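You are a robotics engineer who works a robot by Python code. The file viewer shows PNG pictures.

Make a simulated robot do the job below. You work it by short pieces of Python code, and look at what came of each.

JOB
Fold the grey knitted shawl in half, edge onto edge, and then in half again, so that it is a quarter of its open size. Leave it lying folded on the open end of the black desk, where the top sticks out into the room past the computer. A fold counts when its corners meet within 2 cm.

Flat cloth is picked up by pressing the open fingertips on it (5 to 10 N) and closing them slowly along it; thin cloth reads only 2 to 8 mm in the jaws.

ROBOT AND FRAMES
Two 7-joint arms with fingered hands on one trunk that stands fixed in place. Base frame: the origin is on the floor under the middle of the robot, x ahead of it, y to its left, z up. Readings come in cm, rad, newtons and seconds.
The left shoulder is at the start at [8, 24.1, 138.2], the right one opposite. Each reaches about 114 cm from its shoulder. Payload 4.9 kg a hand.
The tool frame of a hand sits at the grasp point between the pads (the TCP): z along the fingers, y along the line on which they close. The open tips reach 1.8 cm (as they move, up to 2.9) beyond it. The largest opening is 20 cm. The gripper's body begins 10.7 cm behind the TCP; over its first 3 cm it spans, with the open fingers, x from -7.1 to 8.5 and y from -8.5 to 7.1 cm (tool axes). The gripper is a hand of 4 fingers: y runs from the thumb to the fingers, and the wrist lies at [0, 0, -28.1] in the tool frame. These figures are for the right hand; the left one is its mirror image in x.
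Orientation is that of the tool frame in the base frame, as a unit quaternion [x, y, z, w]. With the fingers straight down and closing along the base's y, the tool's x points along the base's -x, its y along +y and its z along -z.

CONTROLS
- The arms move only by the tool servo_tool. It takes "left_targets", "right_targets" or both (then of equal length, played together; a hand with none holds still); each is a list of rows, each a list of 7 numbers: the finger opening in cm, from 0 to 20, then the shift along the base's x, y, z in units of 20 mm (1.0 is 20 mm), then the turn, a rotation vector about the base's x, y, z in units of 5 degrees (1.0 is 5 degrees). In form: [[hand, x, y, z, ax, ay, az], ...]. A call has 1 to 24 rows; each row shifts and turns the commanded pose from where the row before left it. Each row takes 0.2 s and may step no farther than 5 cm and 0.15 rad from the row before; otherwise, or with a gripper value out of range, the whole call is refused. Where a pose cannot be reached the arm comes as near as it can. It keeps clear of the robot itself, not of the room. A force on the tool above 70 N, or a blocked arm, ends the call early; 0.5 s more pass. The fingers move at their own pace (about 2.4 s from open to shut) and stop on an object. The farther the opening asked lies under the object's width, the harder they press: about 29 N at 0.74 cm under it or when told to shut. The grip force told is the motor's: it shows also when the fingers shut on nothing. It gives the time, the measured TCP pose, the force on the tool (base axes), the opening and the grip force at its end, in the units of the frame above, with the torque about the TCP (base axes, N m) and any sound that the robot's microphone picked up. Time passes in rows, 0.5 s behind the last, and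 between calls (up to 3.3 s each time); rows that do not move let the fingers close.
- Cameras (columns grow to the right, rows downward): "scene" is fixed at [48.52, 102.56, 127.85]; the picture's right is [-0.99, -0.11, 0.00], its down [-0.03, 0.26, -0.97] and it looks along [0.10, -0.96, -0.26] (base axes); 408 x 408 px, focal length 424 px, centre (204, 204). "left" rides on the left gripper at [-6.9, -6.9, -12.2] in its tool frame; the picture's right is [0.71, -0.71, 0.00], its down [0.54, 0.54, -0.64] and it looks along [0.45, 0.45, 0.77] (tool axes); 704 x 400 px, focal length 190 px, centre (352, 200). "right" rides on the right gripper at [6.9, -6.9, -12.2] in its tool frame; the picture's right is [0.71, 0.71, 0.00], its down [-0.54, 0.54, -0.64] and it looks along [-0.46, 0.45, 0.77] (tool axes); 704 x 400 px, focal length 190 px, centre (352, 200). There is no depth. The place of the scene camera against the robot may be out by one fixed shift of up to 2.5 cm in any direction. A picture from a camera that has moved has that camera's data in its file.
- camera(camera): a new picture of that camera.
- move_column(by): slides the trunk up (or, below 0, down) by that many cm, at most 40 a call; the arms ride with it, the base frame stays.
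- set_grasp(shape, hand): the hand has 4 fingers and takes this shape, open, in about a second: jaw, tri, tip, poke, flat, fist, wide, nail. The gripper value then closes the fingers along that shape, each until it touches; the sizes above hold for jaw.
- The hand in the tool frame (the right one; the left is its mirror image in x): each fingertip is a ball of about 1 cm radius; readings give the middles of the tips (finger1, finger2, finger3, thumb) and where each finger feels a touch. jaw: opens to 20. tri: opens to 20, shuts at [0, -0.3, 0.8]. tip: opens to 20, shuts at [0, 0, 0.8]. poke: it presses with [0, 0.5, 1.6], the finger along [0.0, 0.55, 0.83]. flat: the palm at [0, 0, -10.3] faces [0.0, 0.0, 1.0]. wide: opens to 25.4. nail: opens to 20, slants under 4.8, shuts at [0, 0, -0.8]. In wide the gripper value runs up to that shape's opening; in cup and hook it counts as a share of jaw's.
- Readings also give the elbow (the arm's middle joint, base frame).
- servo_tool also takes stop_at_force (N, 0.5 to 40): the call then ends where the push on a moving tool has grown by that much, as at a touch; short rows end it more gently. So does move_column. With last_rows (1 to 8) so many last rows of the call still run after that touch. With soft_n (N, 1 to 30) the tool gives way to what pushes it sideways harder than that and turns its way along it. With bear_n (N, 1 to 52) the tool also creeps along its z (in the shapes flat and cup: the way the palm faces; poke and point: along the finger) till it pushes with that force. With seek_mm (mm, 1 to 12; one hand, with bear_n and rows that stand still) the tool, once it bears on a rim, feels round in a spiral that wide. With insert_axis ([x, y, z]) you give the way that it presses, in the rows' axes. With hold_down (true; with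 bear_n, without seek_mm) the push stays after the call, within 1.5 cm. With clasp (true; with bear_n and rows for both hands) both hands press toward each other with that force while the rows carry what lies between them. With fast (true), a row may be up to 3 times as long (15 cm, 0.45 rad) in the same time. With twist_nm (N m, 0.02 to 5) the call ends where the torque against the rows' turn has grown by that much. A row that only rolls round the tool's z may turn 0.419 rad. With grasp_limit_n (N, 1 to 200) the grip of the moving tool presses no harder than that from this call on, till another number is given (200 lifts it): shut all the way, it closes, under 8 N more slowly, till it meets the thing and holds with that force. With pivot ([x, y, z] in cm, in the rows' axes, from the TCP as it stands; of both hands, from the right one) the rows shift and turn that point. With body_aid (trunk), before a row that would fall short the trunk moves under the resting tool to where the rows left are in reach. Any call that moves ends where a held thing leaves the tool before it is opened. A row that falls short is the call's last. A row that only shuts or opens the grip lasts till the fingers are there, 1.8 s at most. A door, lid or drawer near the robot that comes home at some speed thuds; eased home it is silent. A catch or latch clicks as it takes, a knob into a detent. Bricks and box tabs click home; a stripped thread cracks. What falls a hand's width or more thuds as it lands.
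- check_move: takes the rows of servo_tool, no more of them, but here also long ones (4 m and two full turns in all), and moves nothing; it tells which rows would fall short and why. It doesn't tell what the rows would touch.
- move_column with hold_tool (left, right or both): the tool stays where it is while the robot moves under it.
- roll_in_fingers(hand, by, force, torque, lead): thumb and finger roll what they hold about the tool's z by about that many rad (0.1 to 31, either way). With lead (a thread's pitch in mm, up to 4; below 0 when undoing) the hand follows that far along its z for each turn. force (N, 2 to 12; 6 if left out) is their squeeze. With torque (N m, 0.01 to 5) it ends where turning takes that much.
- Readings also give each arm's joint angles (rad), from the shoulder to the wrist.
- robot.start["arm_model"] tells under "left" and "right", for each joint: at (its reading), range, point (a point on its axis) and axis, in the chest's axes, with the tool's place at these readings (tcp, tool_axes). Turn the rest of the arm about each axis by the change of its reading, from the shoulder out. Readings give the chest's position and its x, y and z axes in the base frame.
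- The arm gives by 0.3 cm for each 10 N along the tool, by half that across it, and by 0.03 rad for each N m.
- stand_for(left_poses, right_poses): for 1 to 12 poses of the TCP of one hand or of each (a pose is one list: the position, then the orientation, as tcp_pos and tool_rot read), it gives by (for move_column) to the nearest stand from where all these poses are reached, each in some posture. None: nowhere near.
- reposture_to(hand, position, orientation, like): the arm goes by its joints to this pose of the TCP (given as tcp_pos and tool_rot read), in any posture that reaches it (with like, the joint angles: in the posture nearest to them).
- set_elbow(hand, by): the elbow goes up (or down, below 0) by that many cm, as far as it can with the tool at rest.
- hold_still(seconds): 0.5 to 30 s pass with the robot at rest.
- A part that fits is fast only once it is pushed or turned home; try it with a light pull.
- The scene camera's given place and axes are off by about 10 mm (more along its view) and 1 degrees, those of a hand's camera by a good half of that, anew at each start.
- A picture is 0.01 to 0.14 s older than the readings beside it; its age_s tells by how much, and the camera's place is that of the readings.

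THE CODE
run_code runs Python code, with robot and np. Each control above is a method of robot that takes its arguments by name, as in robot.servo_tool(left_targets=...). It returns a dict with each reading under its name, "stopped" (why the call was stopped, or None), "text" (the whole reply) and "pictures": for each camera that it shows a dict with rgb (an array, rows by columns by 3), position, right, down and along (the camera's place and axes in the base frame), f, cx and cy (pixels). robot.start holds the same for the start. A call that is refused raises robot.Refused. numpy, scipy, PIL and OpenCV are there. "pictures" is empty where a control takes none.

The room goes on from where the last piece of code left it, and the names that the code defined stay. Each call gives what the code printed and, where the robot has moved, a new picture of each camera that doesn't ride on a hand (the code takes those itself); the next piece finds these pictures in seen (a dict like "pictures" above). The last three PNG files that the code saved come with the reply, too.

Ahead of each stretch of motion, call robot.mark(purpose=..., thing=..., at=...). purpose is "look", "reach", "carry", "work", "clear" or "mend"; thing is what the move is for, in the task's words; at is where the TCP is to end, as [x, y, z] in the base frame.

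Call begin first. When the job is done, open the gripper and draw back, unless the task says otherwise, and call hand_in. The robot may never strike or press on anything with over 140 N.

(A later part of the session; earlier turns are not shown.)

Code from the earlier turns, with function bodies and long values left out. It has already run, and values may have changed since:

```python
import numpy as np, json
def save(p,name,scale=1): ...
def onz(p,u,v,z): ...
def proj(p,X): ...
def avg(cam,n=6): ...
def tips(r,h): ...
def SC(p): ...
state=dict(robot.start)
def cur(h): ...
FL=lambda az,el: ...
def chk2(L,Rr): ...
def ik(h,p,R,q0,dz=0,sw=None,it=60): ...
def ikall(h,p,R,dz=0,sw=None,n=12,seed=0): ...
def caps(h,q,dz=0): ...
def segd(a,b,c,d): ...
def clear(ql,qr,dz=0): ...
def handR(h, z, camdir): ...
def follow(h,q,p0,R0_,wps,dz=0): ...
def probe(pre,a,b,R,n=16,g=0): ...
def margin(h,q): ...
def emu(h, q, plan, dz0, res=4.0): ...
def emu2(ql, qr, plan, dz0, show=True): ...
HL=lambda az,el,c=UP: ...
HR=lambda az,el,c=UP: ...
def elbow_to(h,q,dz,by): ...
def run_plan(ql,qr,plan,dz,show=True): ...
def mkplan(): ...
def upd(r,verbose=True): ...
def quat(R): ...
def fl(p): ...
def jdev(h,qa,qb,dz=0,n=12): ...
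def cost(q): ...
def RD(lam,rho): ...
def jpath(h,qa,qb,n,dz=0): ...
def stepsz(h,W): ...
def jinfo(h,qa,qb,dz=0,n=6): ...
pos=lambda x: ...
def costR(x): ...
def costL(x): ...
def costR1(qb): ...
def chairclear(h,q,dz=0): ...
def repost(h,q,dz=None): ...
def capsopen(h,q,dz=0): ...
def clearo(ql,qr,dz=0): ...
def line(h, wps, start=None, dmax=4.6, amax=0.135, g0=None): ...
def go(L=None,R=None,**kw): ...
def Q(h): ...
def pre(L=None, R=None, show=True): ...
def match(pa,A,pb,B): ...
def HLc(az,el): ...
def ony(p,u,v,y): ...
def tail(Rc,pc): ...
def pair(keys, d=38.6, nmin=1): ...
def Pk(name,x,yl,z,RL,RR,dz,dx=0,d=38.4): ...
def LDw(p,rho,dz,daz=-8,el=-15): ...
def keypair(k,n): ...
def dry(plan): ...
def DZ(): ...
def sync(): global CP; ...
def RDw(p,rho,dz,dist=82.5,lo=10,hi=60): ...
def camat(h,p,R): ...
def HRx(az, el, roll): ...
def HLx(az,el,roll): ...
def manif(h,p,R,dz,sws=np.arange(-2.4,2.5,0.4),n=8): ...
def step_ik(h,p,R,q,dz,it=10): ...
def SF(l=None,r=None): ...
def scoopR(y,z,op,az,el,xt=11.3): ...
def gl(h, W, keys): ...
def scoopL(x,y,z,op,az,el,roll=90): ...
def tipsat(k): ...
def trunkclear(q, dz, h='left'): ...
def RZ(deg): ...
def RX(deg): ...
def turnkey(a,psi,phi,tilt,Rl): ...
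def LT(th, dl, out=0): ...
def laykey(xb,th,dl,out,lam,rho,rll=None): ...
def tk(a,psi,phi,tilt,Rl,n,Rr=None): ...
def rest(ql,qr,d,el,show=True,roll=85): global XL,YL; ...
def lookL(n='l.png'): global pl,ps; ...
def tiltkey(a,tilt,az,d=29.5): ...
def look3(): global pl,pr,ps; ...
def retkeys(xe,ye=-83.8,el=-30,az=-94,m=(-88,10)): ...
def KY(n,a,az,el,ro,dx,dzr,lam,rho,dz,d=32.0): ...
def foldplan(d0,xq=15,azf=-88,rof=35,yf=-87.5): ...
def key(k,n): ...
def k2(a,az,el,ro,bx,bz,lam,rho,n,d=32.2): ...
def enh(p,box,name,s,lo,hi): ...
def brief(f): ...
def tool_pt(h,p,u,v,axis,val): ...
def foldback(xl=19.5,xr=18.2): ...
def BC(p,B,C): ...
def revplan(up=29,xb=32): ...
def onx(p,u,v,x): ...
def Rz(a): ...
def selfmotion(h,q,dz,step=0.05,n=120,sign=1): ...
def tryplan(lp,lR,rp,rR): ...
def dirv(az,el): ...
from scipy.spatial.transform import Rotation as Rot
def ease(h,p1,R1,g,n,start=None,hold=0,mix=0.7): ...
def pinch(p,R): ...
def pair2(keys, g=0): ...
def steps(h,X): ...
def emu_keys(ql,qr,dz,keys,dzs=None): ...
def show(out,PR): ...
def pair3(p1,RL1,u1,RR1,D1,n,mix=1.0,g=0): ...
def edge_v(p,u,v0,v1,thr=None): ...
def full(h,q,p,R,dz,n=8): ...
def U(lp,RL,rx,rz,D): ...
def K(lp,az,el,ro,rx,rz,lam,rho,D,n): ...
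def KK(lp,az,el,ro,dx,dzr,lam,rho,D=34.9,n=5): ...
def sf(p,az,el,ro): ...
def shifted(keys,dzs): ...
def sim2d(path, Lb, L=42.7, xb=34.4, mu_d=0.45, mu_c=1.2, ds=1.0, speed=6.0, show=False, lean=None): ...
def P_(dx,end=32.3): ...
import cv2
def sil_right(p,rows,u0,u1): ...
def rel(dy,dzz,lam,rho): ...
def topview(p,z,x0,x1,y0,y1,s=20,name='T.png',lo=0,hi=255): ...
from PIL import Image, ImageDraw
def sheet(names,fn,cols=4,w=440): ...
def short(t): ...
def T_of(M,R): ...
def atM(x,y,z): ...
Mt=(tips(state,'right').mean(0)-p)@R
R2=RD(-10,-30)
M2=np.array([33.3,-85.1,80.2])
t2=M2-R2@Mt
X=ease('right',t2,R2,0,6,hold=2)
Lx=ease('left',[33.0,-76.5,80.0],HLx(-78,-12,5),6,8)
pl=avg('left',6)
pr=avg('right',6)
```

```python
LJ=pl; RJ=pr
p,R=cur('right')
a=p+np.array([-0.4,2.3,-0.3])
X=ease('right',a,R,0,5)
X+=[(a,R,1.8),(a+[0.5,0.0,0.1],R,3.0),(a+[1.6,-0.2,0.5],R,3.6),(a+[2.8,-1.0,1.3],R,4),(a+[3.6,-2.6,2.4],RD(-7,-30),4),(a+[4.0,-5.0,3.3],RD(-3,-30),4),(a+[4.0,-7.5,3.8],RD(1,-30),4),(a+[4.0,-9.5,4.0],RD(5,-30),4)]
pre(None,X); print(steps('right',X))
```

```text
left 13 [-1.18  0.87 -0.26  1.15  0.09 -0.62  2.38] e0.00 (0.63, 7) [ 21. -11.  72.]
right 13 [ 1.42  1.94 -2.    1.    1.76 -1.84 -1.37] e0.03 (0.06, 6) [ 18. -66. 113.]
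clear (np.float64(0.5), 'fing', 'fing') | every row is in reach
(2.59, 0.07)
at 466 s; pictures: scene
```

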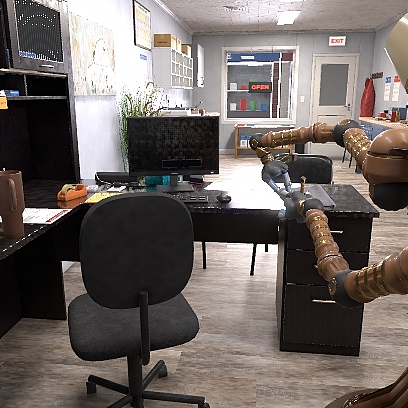

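```python
robot.mark(purpose='mend',thing='grey knitted shawl',at=[float(v) for v in a])
r=go(None,X[:5])
pl=avg('left',6); pr=avg('right',6)
save(pr,'R.png',2); save(pl,'L.png',2); enh(pl,(300,100,430,220),'L1.png',8,20,220)
```

```text
t 467.5 stopped None dz -39.1
  left [33.2, -76.39, 79.82] q [-1.18  0.87 -0.26  1.14  0.1  -0.62  2.37] el [21.0, -10.55, 73.33] w 5.98 gf 0.0 F [-0.1, 0.3, -0.2]
  right [33.64, -83.1, 81.19] q [ 1.57  1.92 -1.95  1.24  1.98 -1.89 -1.18] el [12.02, -66.43, 112.8] w 0.02 gf 14.7 F [-0.8, -0.7, -1.0]
   ["right joints allow a turn about the tool's z of: [4.363, -1.745]", 'stops so far: 1']
at 467 s; pictures: scene, R.png, L.png, L1.png
```

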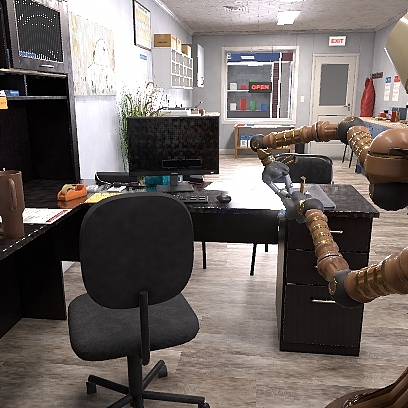

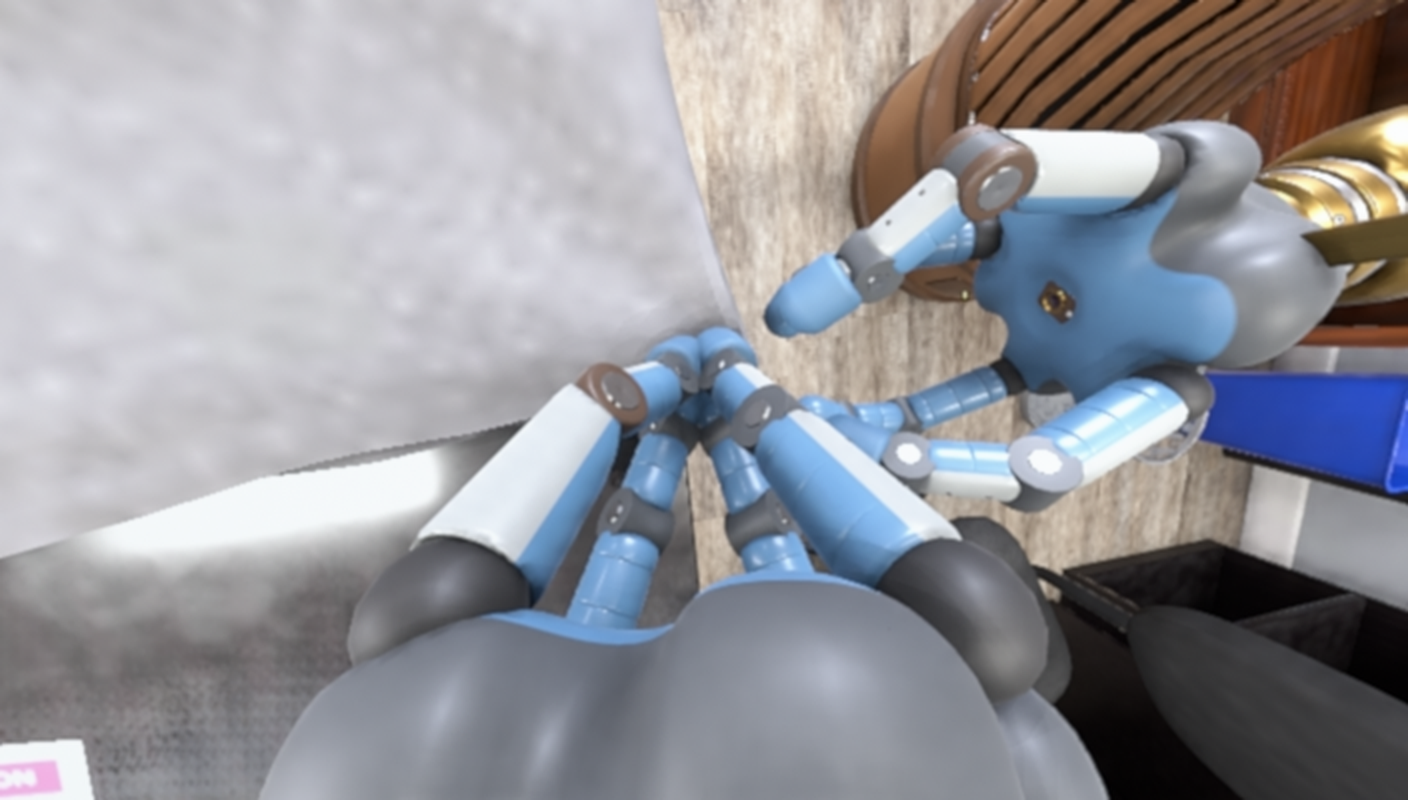

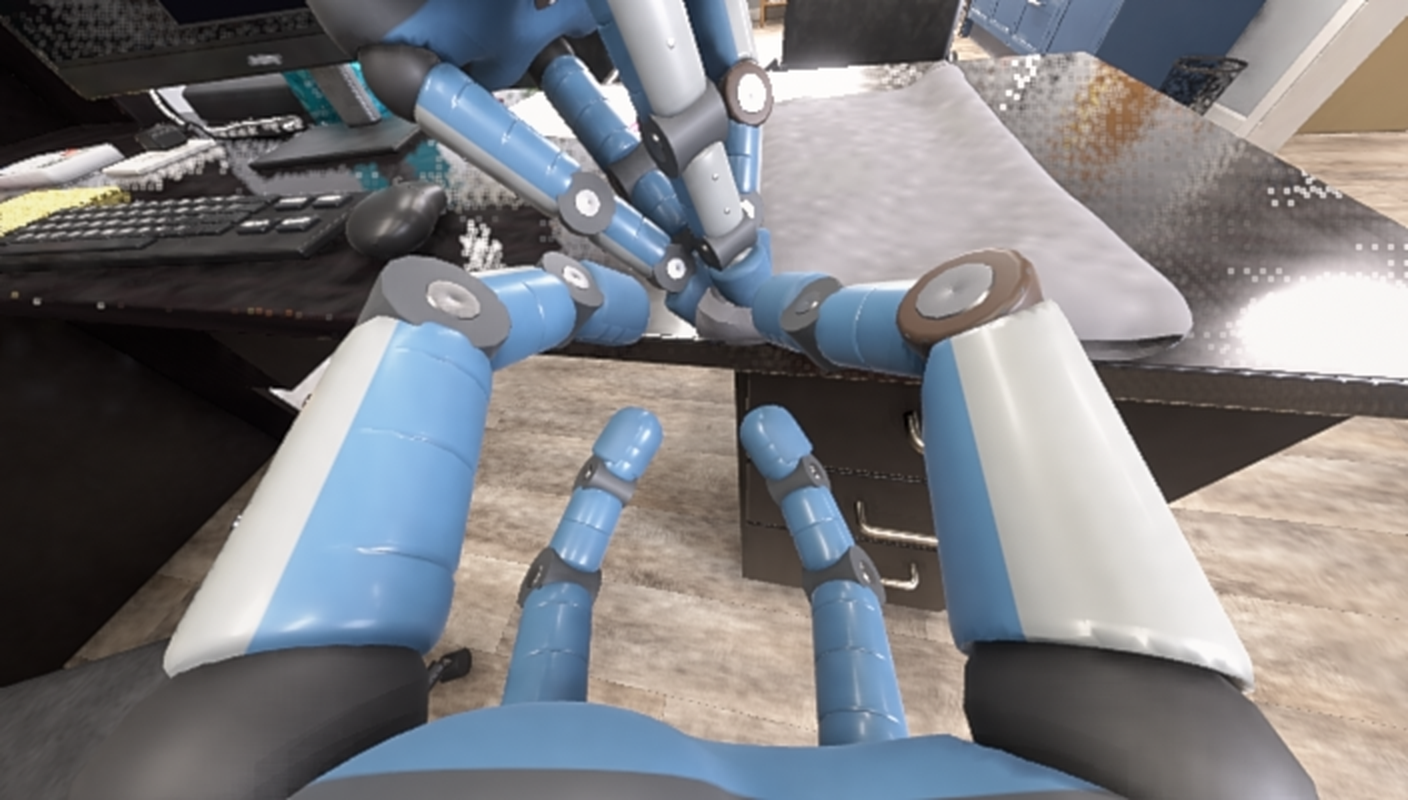

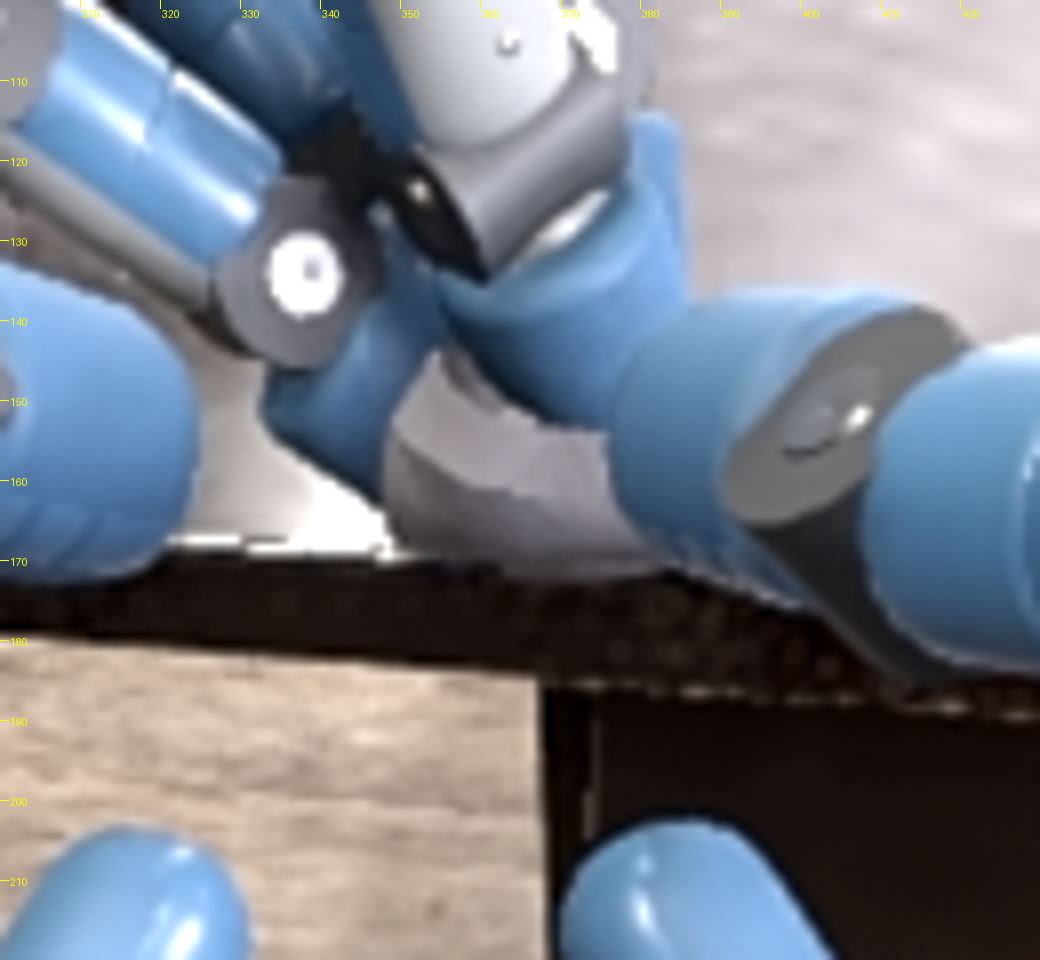

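```python
Y=X[5:]
robot.mark(purpose='clear',thing='grey knitted shawl',at=[float(v) for v in Y[-1][0]])
r=go(None,Y)
pl=avg('left',6); pr=avg('right',6)
save(pr,'R.png',2); enh(pl,(300,100,430,220),'L1.png',8,20,220)
topview(pr,77.5,6,44,-129,-77,20,'T.png',20,230);
```

```text
t 469.5 stopped None dz -39.1
  left [33.22, -76.39, 79.84] q [-1.18  0.87 -0.26  1.14  0.1  -0.62  2.38] el [21.0, -10.55, 73.33] w 5.98 gf 0.0 F [0.5, 0.4, 1.1]
  right [37.44, -92.65, 84.87] q [ 1.42  1.94 -2.02  1.    1.78 -1.83 -1.38] el [18.26, -65.49, 113.38] w 4.07 gf 0.0 F [0.6, -0.5, -0.4]
   ["right joints allow a turn about the tool's z of: [4.363, -1.571]", 'stops so far: 1']
at 469 s; pictures: scene, R.png, L1.png, T.png
```

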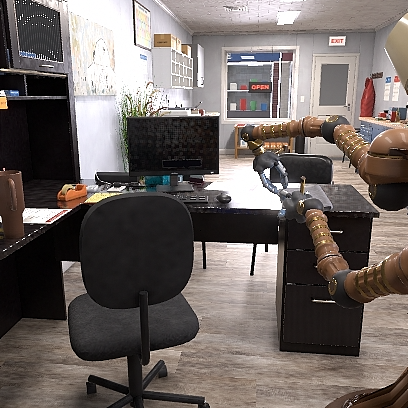

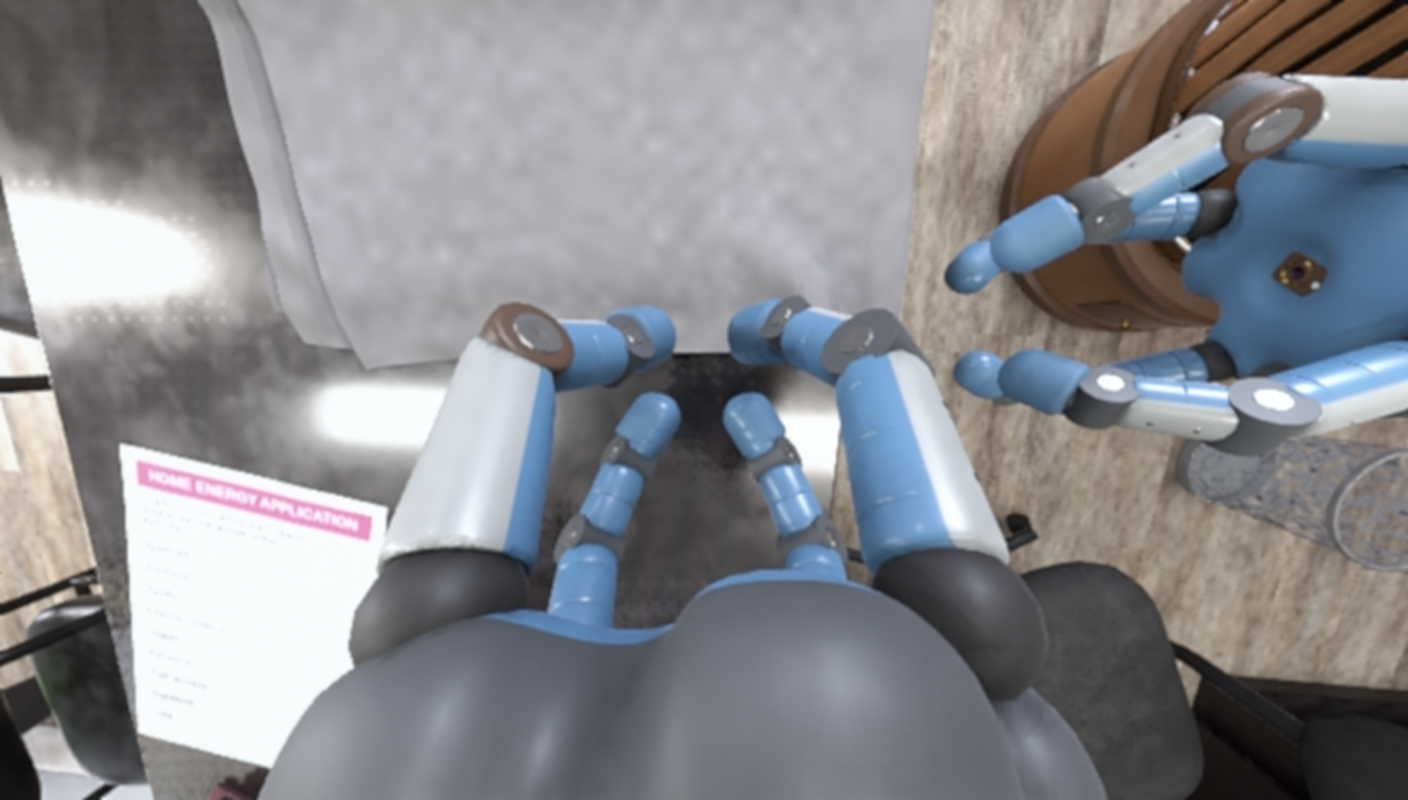

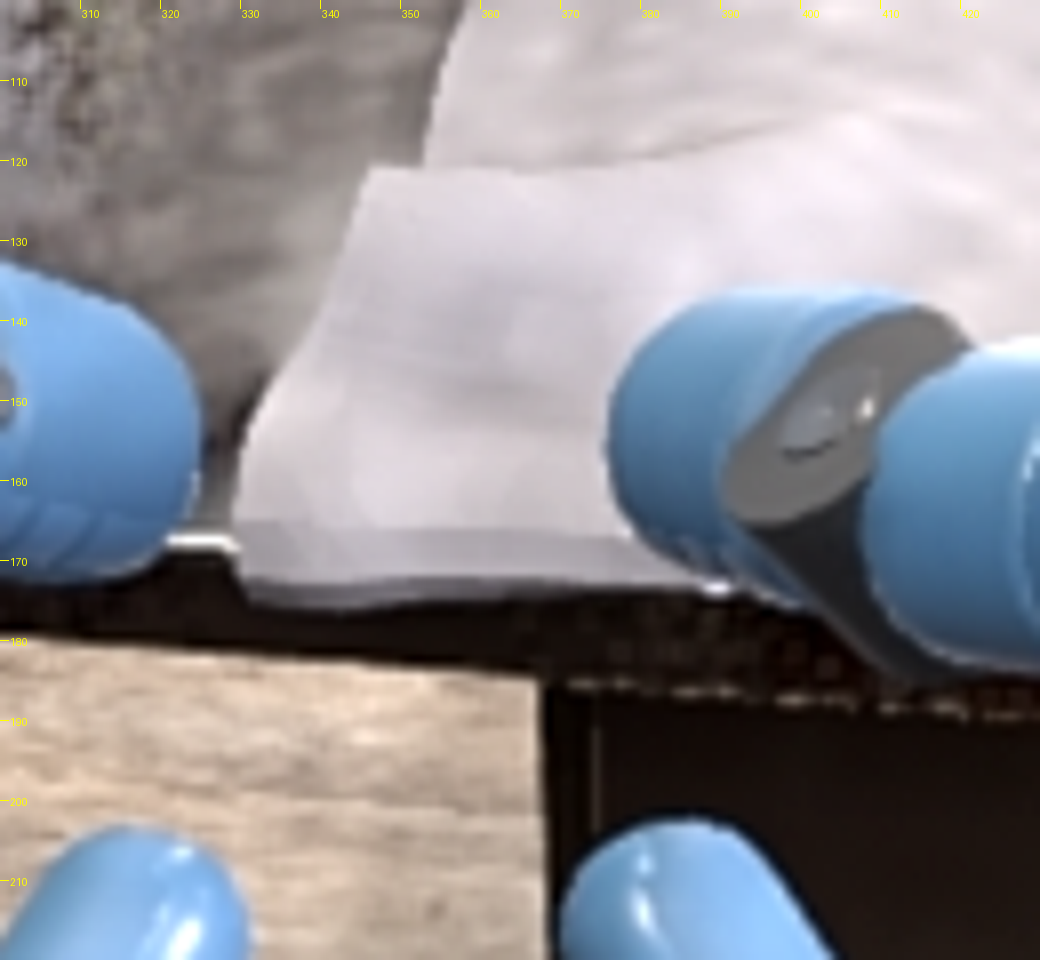

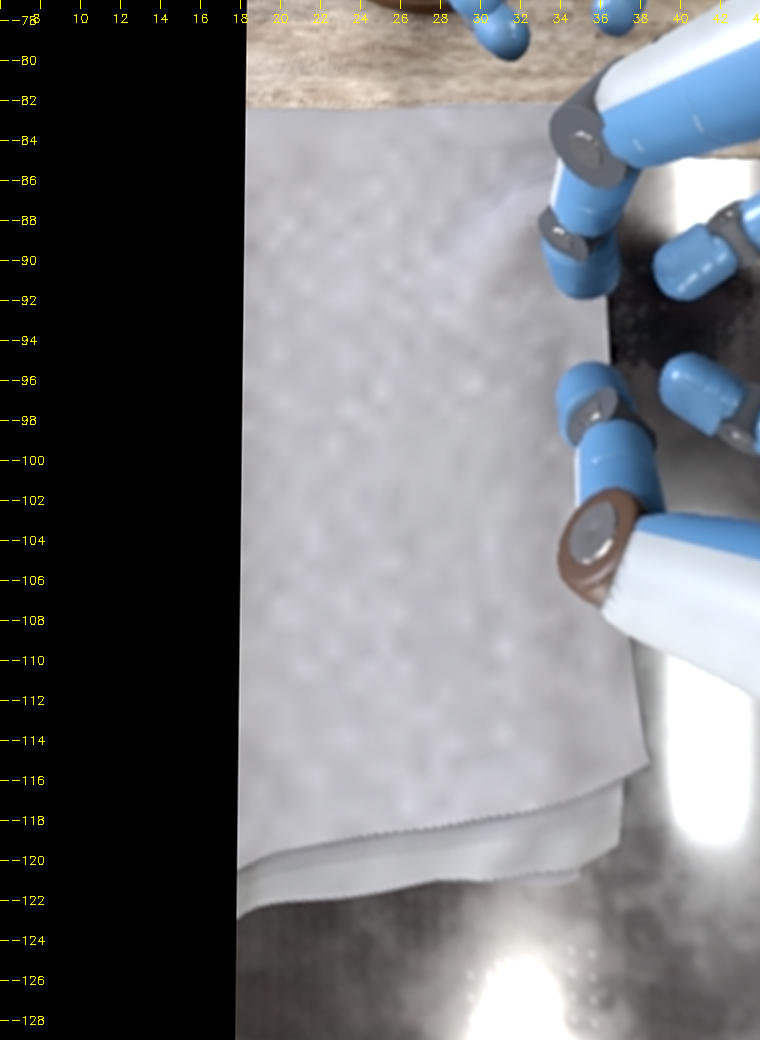

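```python
LK=pl; RK=pr
print(pl['position'])
for (u,v) in [(331,174),(329,165),(331,153),(336,145),(341,134),(346,121),(353,120),(355,110),(358,100)]:
    print((u,v),[onz(pl,u,v,z).round(1).tolist() for z in (77,77.8,79,80)])
for (u,v) in [(345,176),(360,175),(375,174)]:
    print('nose',(u,v),[onz(pl,u,v,z).round(1).tolist() for z in (76,76.5,77,77.5)])
print('desk edge',[onz(pl,u,v,75.6).round(1).tolist() for u,v in [(325,168),(390,173),(600,187)]])
print('ridge R',[onz(pr,u,v,77.3).round(1).tolist() for u,v in [(451,158),(455,120),(460,60),(467,2)]],'edge',onz(pr,420,220,75.6).round(1))
enh(pr,(95,100,235,200),'R1.png',9,40,230); save(pl,'L.png',2)
```

```text
[ 30.39 -66.88  91.77]
(331, 174) [[36.9, -81.4, 77.0], [36.5, -80.6, 77.8], [36.0, -79.4, 79.0], [35.5, -78.4, 80.0]]
(329, 165) [[37.5, -82.8, 77.0], [37.1, -81.9, 77.8], [36.5, -80.7, 79.0], [36.0, -79.6, 80.0]]
(331, 153) [[37.8, -85.0, 77.0], [37.4, -84.0, 77.8], [36.8, -82.5, 79.0], [36.3, -81.3, 80.0]]
(336, 145) [[37.6, -86.6, 77.0], [37.2, -85.6, 77.8], [36.6, -84.0, 79.0], [36.1, -82.6, 80.0]]
(341, 134) [[37.5, -89.1, 77.0], [37.1, -87.9, 77.8], [36.5, -86.1, 79.0], [36.0, -84.6, 80.0]]
(346, 121) [[37.5, -92.4, 77.0], [37.1, -91.0, 77.8], [36.5, -89.0, 79.0], [36.0, -87.2, 80.0]]
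(353, 120) [[36.5, -92.7, 77.0], [36.1, -91.3, 77.8], [35.6, -89.2, 79.0], [35.2, -87.5, 80.0]]
(355, 110) [[36.7, -95.7, 77.0], [36.3, -94.1, 77.8], [35.8, -91.8, 79.0], [35.4, -89.8, 80.0]]
(358, 100) [[36.8, -99.0, 77.0], [36.4, -97.2, 77.8], [35.9, -94.6, 79.0], [35.5, -92.5, 80.0]]
nose (345, 176) [[35.5, -82.2, 76.0], [35.4, -81.7, 76.5], [35.2, -81.2, 77.0], [35.0, -80.7, 77.5]]
nose (360, 175) [[33.8, -82.5, 76.0], [33.7, -82.0, 76.5], [33.6, -81.5, 77.0], [33.5, -81.0, 77.5]]
nose (375, 174) [[32.1, -82.9, 76.0], [32.0, -82.4, 76.5], [32.0, -81.9, 77.0], [31.9, -81.4, 77.5]]
desk edge [[38.5, -83.7, 75.6], [30.4, -83.6, 75.6], [9.8, -83.7, 75.6]]
ridge R [[33.8, -82.0, 77.3], [29.6, -82.1, 77.3], [23.6, -82.3, 77.3], [18.3, -82.3, 77.3]] edge [ 41.8 -84.2  75.6]
at 469 s; pictures: R1.png, L.png
```

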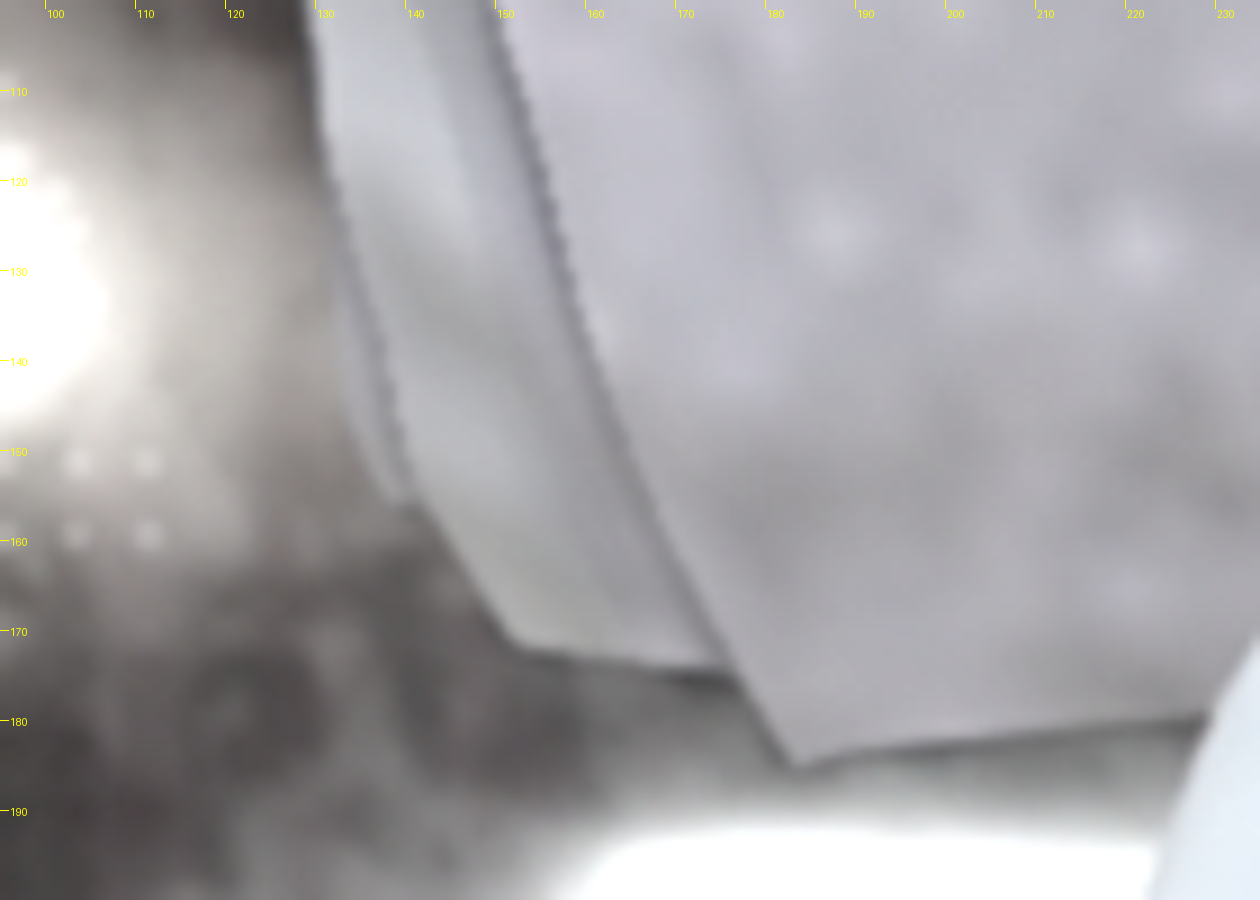

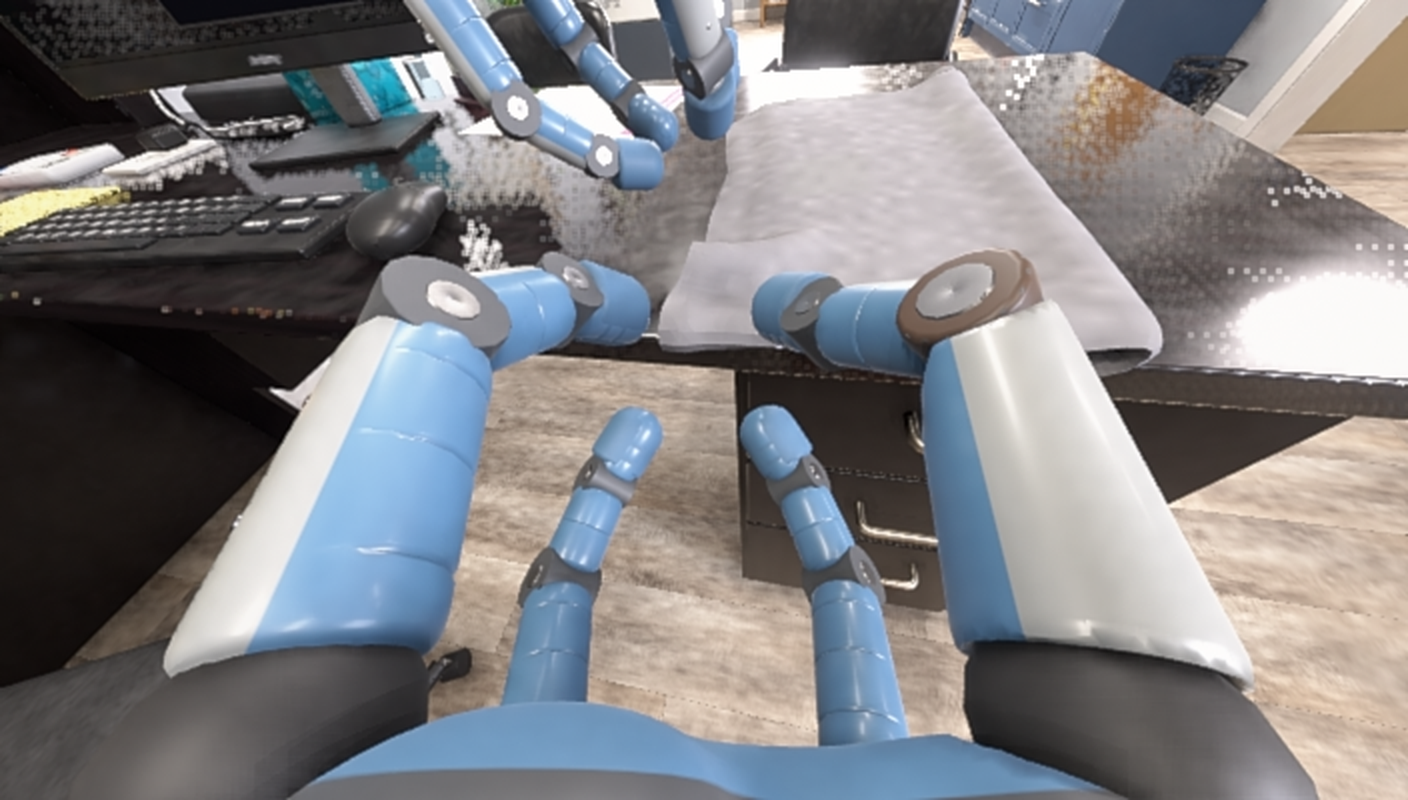

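```python
def RX(lam,rho):
    return RD(lam,rho)@np.diag([-1.,-1,1])   # same pinch plane, camera on the +x side
def campose(cam,z,cdir):
    R=handR('right',z,cdir); return np.array(cam,float)-R@np.array([6.9,-6.9,-12.2]),R
def cproj(t,R,P):
    c=t+R@np.array([6.9,-6.9,-12.2]); d=R.T@(np.array(P,float)-c); a=d@np.array([-.46,.45,.77])
    return np.array([352+190*(d@np.array([.71,.71,0]))/a,200+190*(d@np.array([-.54,.54,-.64]))/a]).round(0)
def rollpath(h,t1,R1,g,n,sign=1,lift=0,side=np.zeros(3)):
    # swing the tool axis the short way while rolling about it the given way
    p0,R0=cur(h); z0,z1=R0[:,2],R1[:,2]; ax=np.cross(z0,z1); ang=np.arccos(np.clip(z0@z1,-1,1)); ax=ax/max(np.linalg.norm(ax),1e-9)
    S=Rot.from_rotvec(ax*ang).as_matrix(); D=(S@R0).T@R1; ro=np.arctan2(D[1,0],D[0,0])
    if sign>0 and ro<0: ro+=2*np.pi
    if sign<0 and ro>0: ro-=2*np.pi
    out=[]
    for i in range(1,n+1):
        t=i/n; s=0.25*(3*t*t-2*t**3)+0.75*t; sp=0.7*(3*t*t-2*t**3)+0.3*t
        R=Rot.from_rotvec(ax*ang*s).as_matrix()@R0@Rot.from_rotvec([0,0,ro*s]).as_matrix()
        out.append((p0+(np.array(t1)-p0)*sp+(np.array([0,0,lift])+side)*np.sin(np.pi*t),R,g))
    return out,ro
def lowest(X):
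    m=[]
    for p,R,g in X:
        cam=p+R@np.array([6.9,-6.9,-12.2]); z=R[:,2]; sx=np.sqrt(1-z[2]**2)
        m.append((round(cam[2]-2.8,1),round((p-12*z)[2]-8.5*sx,1),round(min((p+R@np.array([a*(g/2+1),b*(g/2+1),0.8]))[2] for a,b in((1,0),(-1,0),(0,1),(0,-1)))-1,1),round(min((p+R@np.array([a*(6+g/4),b*(6+g/4),-5.5]))[2] for a,b in((1,0),(-1,0),(0,1),(0,-1)))-1.3,1)))
    return np.array(m).min(0)
for cam,z,cd in [((47,-118.5,81.5),(-0.05,-0.98,-0.1),(1,0,-1)),((47,-117.5,82),(-0.05,-0.93,-0.35),(1,0,-0.8)),((48,-115,82),(-0.15,-0.8,-0.55),(1,0,-0.7))]:
    t,R=campose(cam,z,cd); X,ro=rollpath('right',t,R,2,24,1,lift=5)
    print(cam,t.round(1),'roll',round(ro,2),'B px',cproj(t,R,(34.3,-121,76)),cproj(t,R,(37,-116,77)),'low',lowest(X),steps('right',X))
    pre(None,X)
```

```text
(47, -118.5, 81.5) [  39.5 -131.    87.1] roll 2.88 B px [-28. 249.] [-1103.   741.] low [78.7 79.9 83.  79.9] (2.16, 0.15)
left 24 [-1.18  0.87 -0.26  1.14  0.1  -0.62  2.38] e0.00 (0.63, 7) [ 21. -11.  72.]
right 24 [ 1.36  1.61 -2.2   0.49  0.44 -0.66  1.83] e0.00 (0.14, 2) [ 20. -68.  98.]
clear (np.float64(2.6), 'cam', 'fo') | every row is in reach
(47, -117.5, 82) [  38.5 -130.6   83.3] roll 2.92 B px [132. 236.] [-143.  356.] low [79.2 79.5 80.1 77.9] (2.13, 0.147)
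left 24 [-1.18  0.87 -0.26  1.14  0.1  -0.62  2.38] e0.00 (0.63, 7) [ 21. -11.  72.]
right 24 [ 1.34  1.61 -2.16  0.38  0.96 -0.61  1.47] e0.05 (0.16, 2) [ 22. -67.  98.]
clear (np.float64(1.8), 'cam', 'up') | right hand would fall short: row 24 (row 24: the arm would meet the other arm; short by 0.5 cm and 0.052 rad; no clear posture reaches the last pose from here; with body_aid the robot looks for a place from which the rows are in reach)
(48, -115, 82) [  37.7 -126.5   79.8] roll 3.0 B px [256. 213.] [178. 247.] low [79.2 79.5 76.7 76.3] (1.93, 0.147)
left 24 [-1.18  0.87 -0.26  1.14  0.1  -0.62  2.38] e0.00 (0.63, 7) [ 21. -11.  72.]
right 24 [ 1.31  1.64 -2.16  0.37  1.27 -0.83  1.34] e0.05 (0.18, 2) [ 23. -67.  99.]
clear (np.float64(1.5), 'cam', 'up') | right hand would fall short: row 22 (row 22: the arm would meet the other arm; short by 0.6 cm and 0.052 rad; no clear posture reaches the last pose from here; with body_aid the robot looks for a place from which the rows are in reach)
at 469 s; pictures: scene
```

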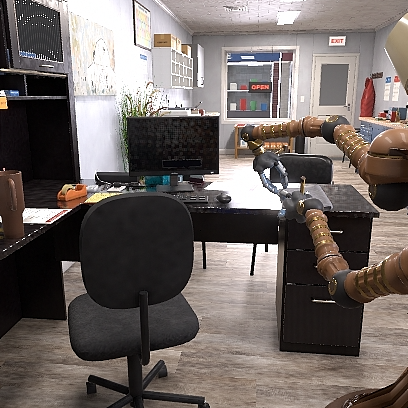

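```python
Lx=ease('left',[34.2,-76.8,77.6],HLx(-77,-16,3),5,10)
for cam,z,cd in [((47,-117.5,82),(-0.03,-0.95,-0.3),(1,0,-0.85)),((48,-117.2,81.6),(-0.03,-0.95,-0.3),(1,0,-0.9)),((46,-118,81.6),(-0.03,-0.95,-0.3),(1,0,-0.9))]:
    t,R=campose(cam,z,cd); X,ro=rollpath('right',t,R,1,24,1,lift=5)
    X=[(a,b,max(1,4-0.3*i)) for i,(a,b,g) in enumerate(X)]
    print(cam,t.round(1),'roll',round(ro,2),'B px',cproj(t,R,(34.3,-121,76)),cproj(t,R,(37,-116,77)),cproj(t,R,(35,-123,76)),'low',lowest(X),steps('right',X))
    pre(Lx,X)
```

```text
(47, -117.5, 82) [  39.  -130.8   84.2] roll 2.89 B px [101. 237.] [-251.  386.] [152. 206.] low [79.2 79.7 81.6 78.7] (2.14, 0.147)
left 24 [-1.19  0.89 -0.24  1.09  0.09 -0.67  2.41] e0.00 (0.6, 7) [ 21. -11.  73.]
right 24 [ 1.37  1.62 -2.16  0.45  0.82 -0.6   1.56] e0.05 (0.16, 2) [ 20. -68.  98.]
clear (np.float64(4.6), 'cam', 'fo') | every row is in reach
(48, -117.2, 81.6) [  40.2 -130.5   84. ] roll 2.86 B px [108. 243.] [-171.  378.] [155. 214.] low [78.8 79.5 81.4 78.4] (2.13, 0.145)
left 24 [-1.19  0.89 -0.24  1.09  0.09 -0.67  2.41] e0.00 (0.6, 7) [ 21. -11.  73.]
right 24 [ 1.33  1.61 -2.17  0.4   0.85 -0.59  1.51] e0.05 (0.16, 2) [ 22. -67.  98.]
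clear (np.float64(3.2), 'cam', 'fo') | every row is in reach
(46, -118, 81.6) [  38.2 -131.3   84. ] roll 2.86 B px [ 81. 234.] [-481.  452.] [141. 201.] low [78.8 79.5 81.4 78.4] (2.17, 0.145)
left 24 [-1.19  0.89 -0.24  1.09  0.09 -0.67  2.41] e0.00 (0.6, 7) [ 21. -11.  73.]
right 24 [ 1.36  1.61 -2.16  0.4   0.85 -0.57  1.5 ] e0.05 (0.16, 2) [ 21. -68.  98.]
clear (np.float64(4.2), 'cam', 'fo') | every row is in reach
at 469 s; pictures: scene
```

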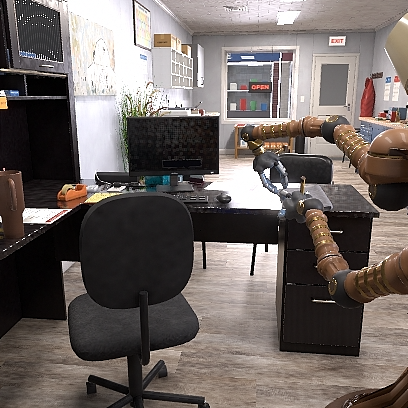

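```python
t,R=campose((47.3,-117.4,82),(-0.03,-0.95,-0.3),(1,0,-0.85)); X,ro=rollpath('right',t,R,1,24,1,lift=5)
X=[(a,b,max(1,4-0.3*i)) for i,(a,b,g) in enumerate(X)]
print(steps('right',X)); pre(Lx,X)
robot.mark(purpose='look',thing='grey knitted shawl',at=[float(v) for v in t])
r=go(Lx,X)
pl=avg('left',6); pr=avg('right',10)
save(pr,'R.png',2); save(pl,'L.png',2)
print(pr['position'])
```

```text
(2.14, 0.147)
left 24 [-1.19  0.89 -0.24  1.09  0.09 -0.67  2.41] e0.00 (0.6, 7) [ 21. -11.  73.]
right 24 [ 1.36  1.62 -2.16  0.44  0.83 -0.6   1.56] e0.05 (0.16, 2) [ 21. -68.  98.]
clear (np.float64(4.4), 'cam', 'fo') | every row is in reach
t 474.8 stopped None dz -38.9
  left [34.01, -76.78, 77.69] q [-1.19  0.89 -0.24  1.09  0.08 -0.67  2.42] el [20.96, -11.0, 74.18] w 4.9 gf 0.1 F [1.0, 0.3, 0.1]
  right [39.41, -130.67, 84.29] q [ 1.37  1.58 -1.93  0.42  0.66 -0.63  1.48] el [20.85, -67.35, 98.08] w 0.95 gf 0.1 F [-0.2, -0.2, 0.6]
   ["left joints allow a turn about the tool's z of: [0.349, -1.745]", "right joints allow a turn about the tool's z of: [1.571, -4.538]", 'stops so far: 1']
[  47.27 -117.65   82.21]
at 475 s; pictures: scene, R.png, L.png
```

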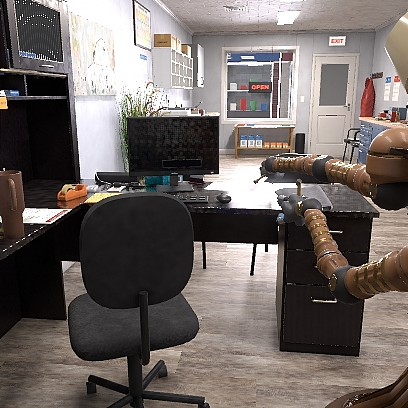

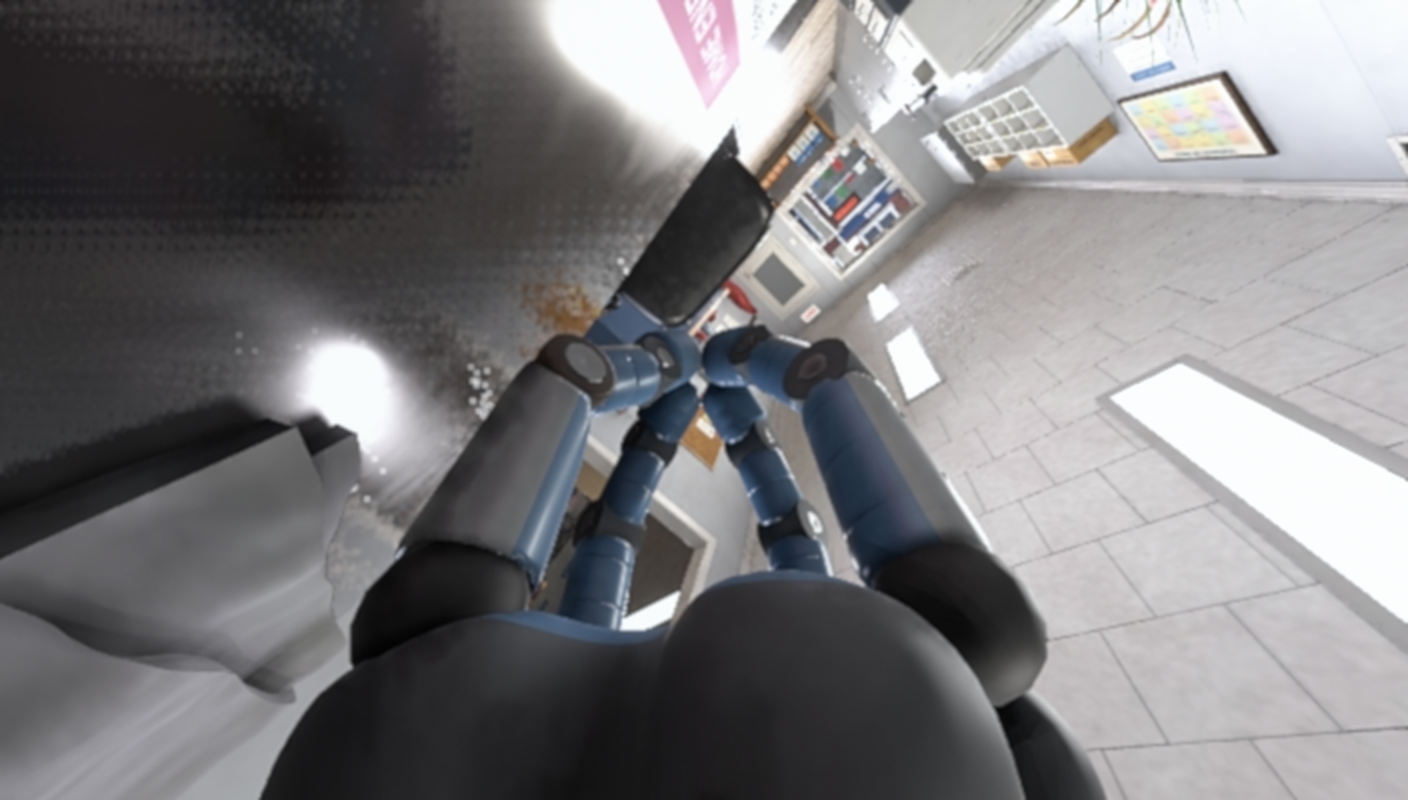

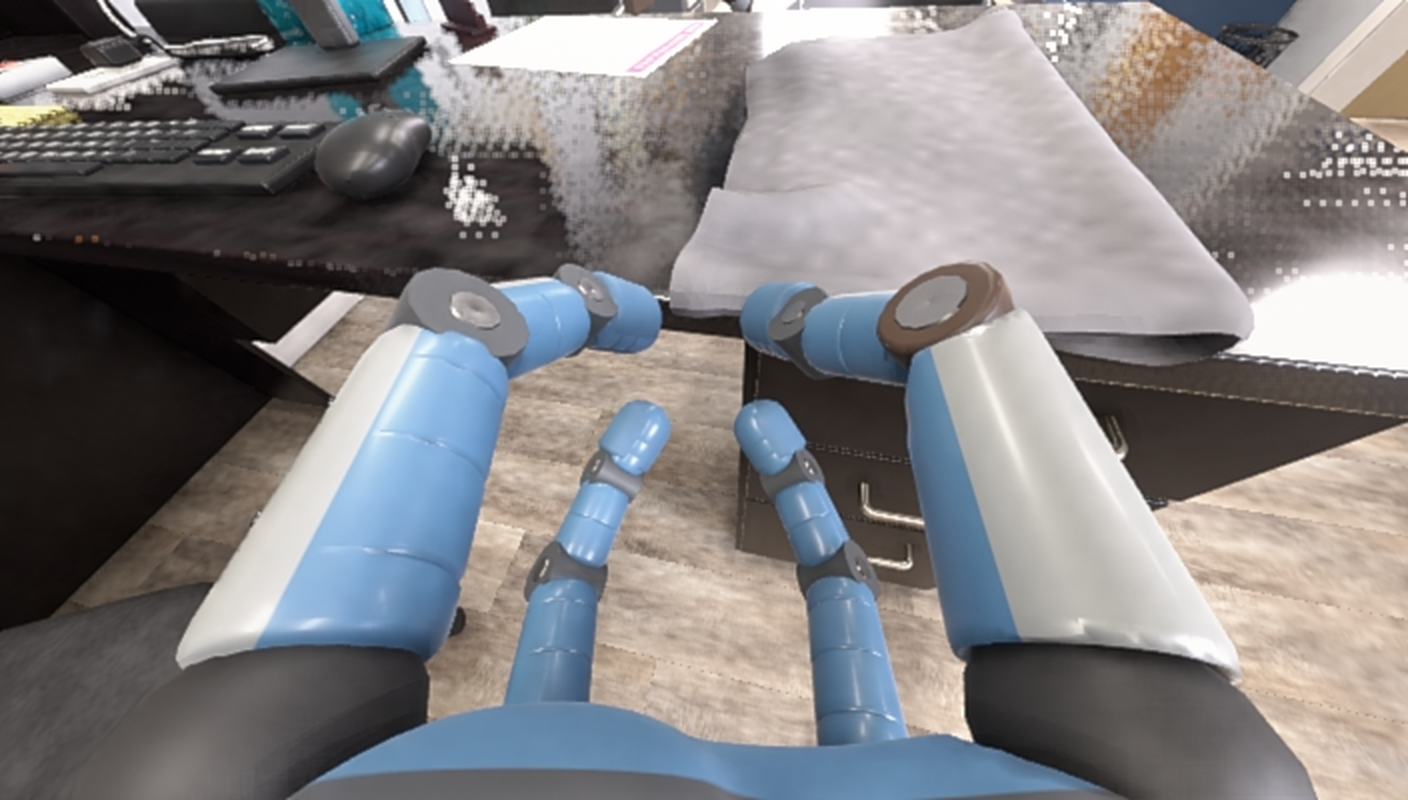

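```python
RL1=pr; LL1=pl
def vview(p,target,f=900,W=1100,H=700,name='V.png',lo=0,hi=255,gam=1.0,marks=()):
    c=np.array(p['position']); a=np.array(target,float)-c; a/=np.linalg.norm(a); r=np.cross(a,[0,0,1.]); r/=np.linalg.norm(r); d=np.cross(a,r)
    U,V=np.meshgrid(np.arange(W)+.5-W/2,np.arange(H)+.5-H/2); D=a+U[...,None]/f*r+V[...,None]/f*d
    k=D@np.array(p['along']); u=p['cx']+p['f']*(D@np.array(p['right']))/k; v=p['cy']+p['f']*(D@np.array(p['down']))/k
    im=cv2.remap(p['rgb'].astype(np.float32),(u-.5).astype(np.float32),(v-.5).astype(np.float32),cv2.INTER_CUBIC); im[k<=0]=0
    im=(np.clip((im-lo)/(hi-lo),0,1)**gam*255).astype(np.uint8).copy()
    q=dict(position=c,along=a,right=r,down=d,f=f,cx=W/2,cy=H/2,rgb=im)
    for x in range(0,W,100): cv2.line(im,(x,0),(x,8),(255,255,0),1); cv2.putText(im,str(x),(x+2,20),0,0.4,(255,255,0),1)
    for y in range(100,H,100): cv2.line(im,(0,y),(8,y),(255,255,0),1); cv2.putText(im,str(y),(10,y+4),0,0.4,(255,255,0),1)
    for m in marks:
        uu,vv=proj(q,np.array(m,float)); cv2.circle(im,(int(uu),int(vv)),3,(255,0,0),1)
    Image.fromarray(im).save(name); return q
VA=vview(pr,(35,-121,76.5),f=1100,name='V.png',lo=10,hi=150,gam=0.7)
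VB=vview(pr,(35,-121.5,76.3),f=2000,name='V2.png',lo=15,hi=75,gam=1.0)
```

```text
at 475 s; pictures: V.png, V2.png
```

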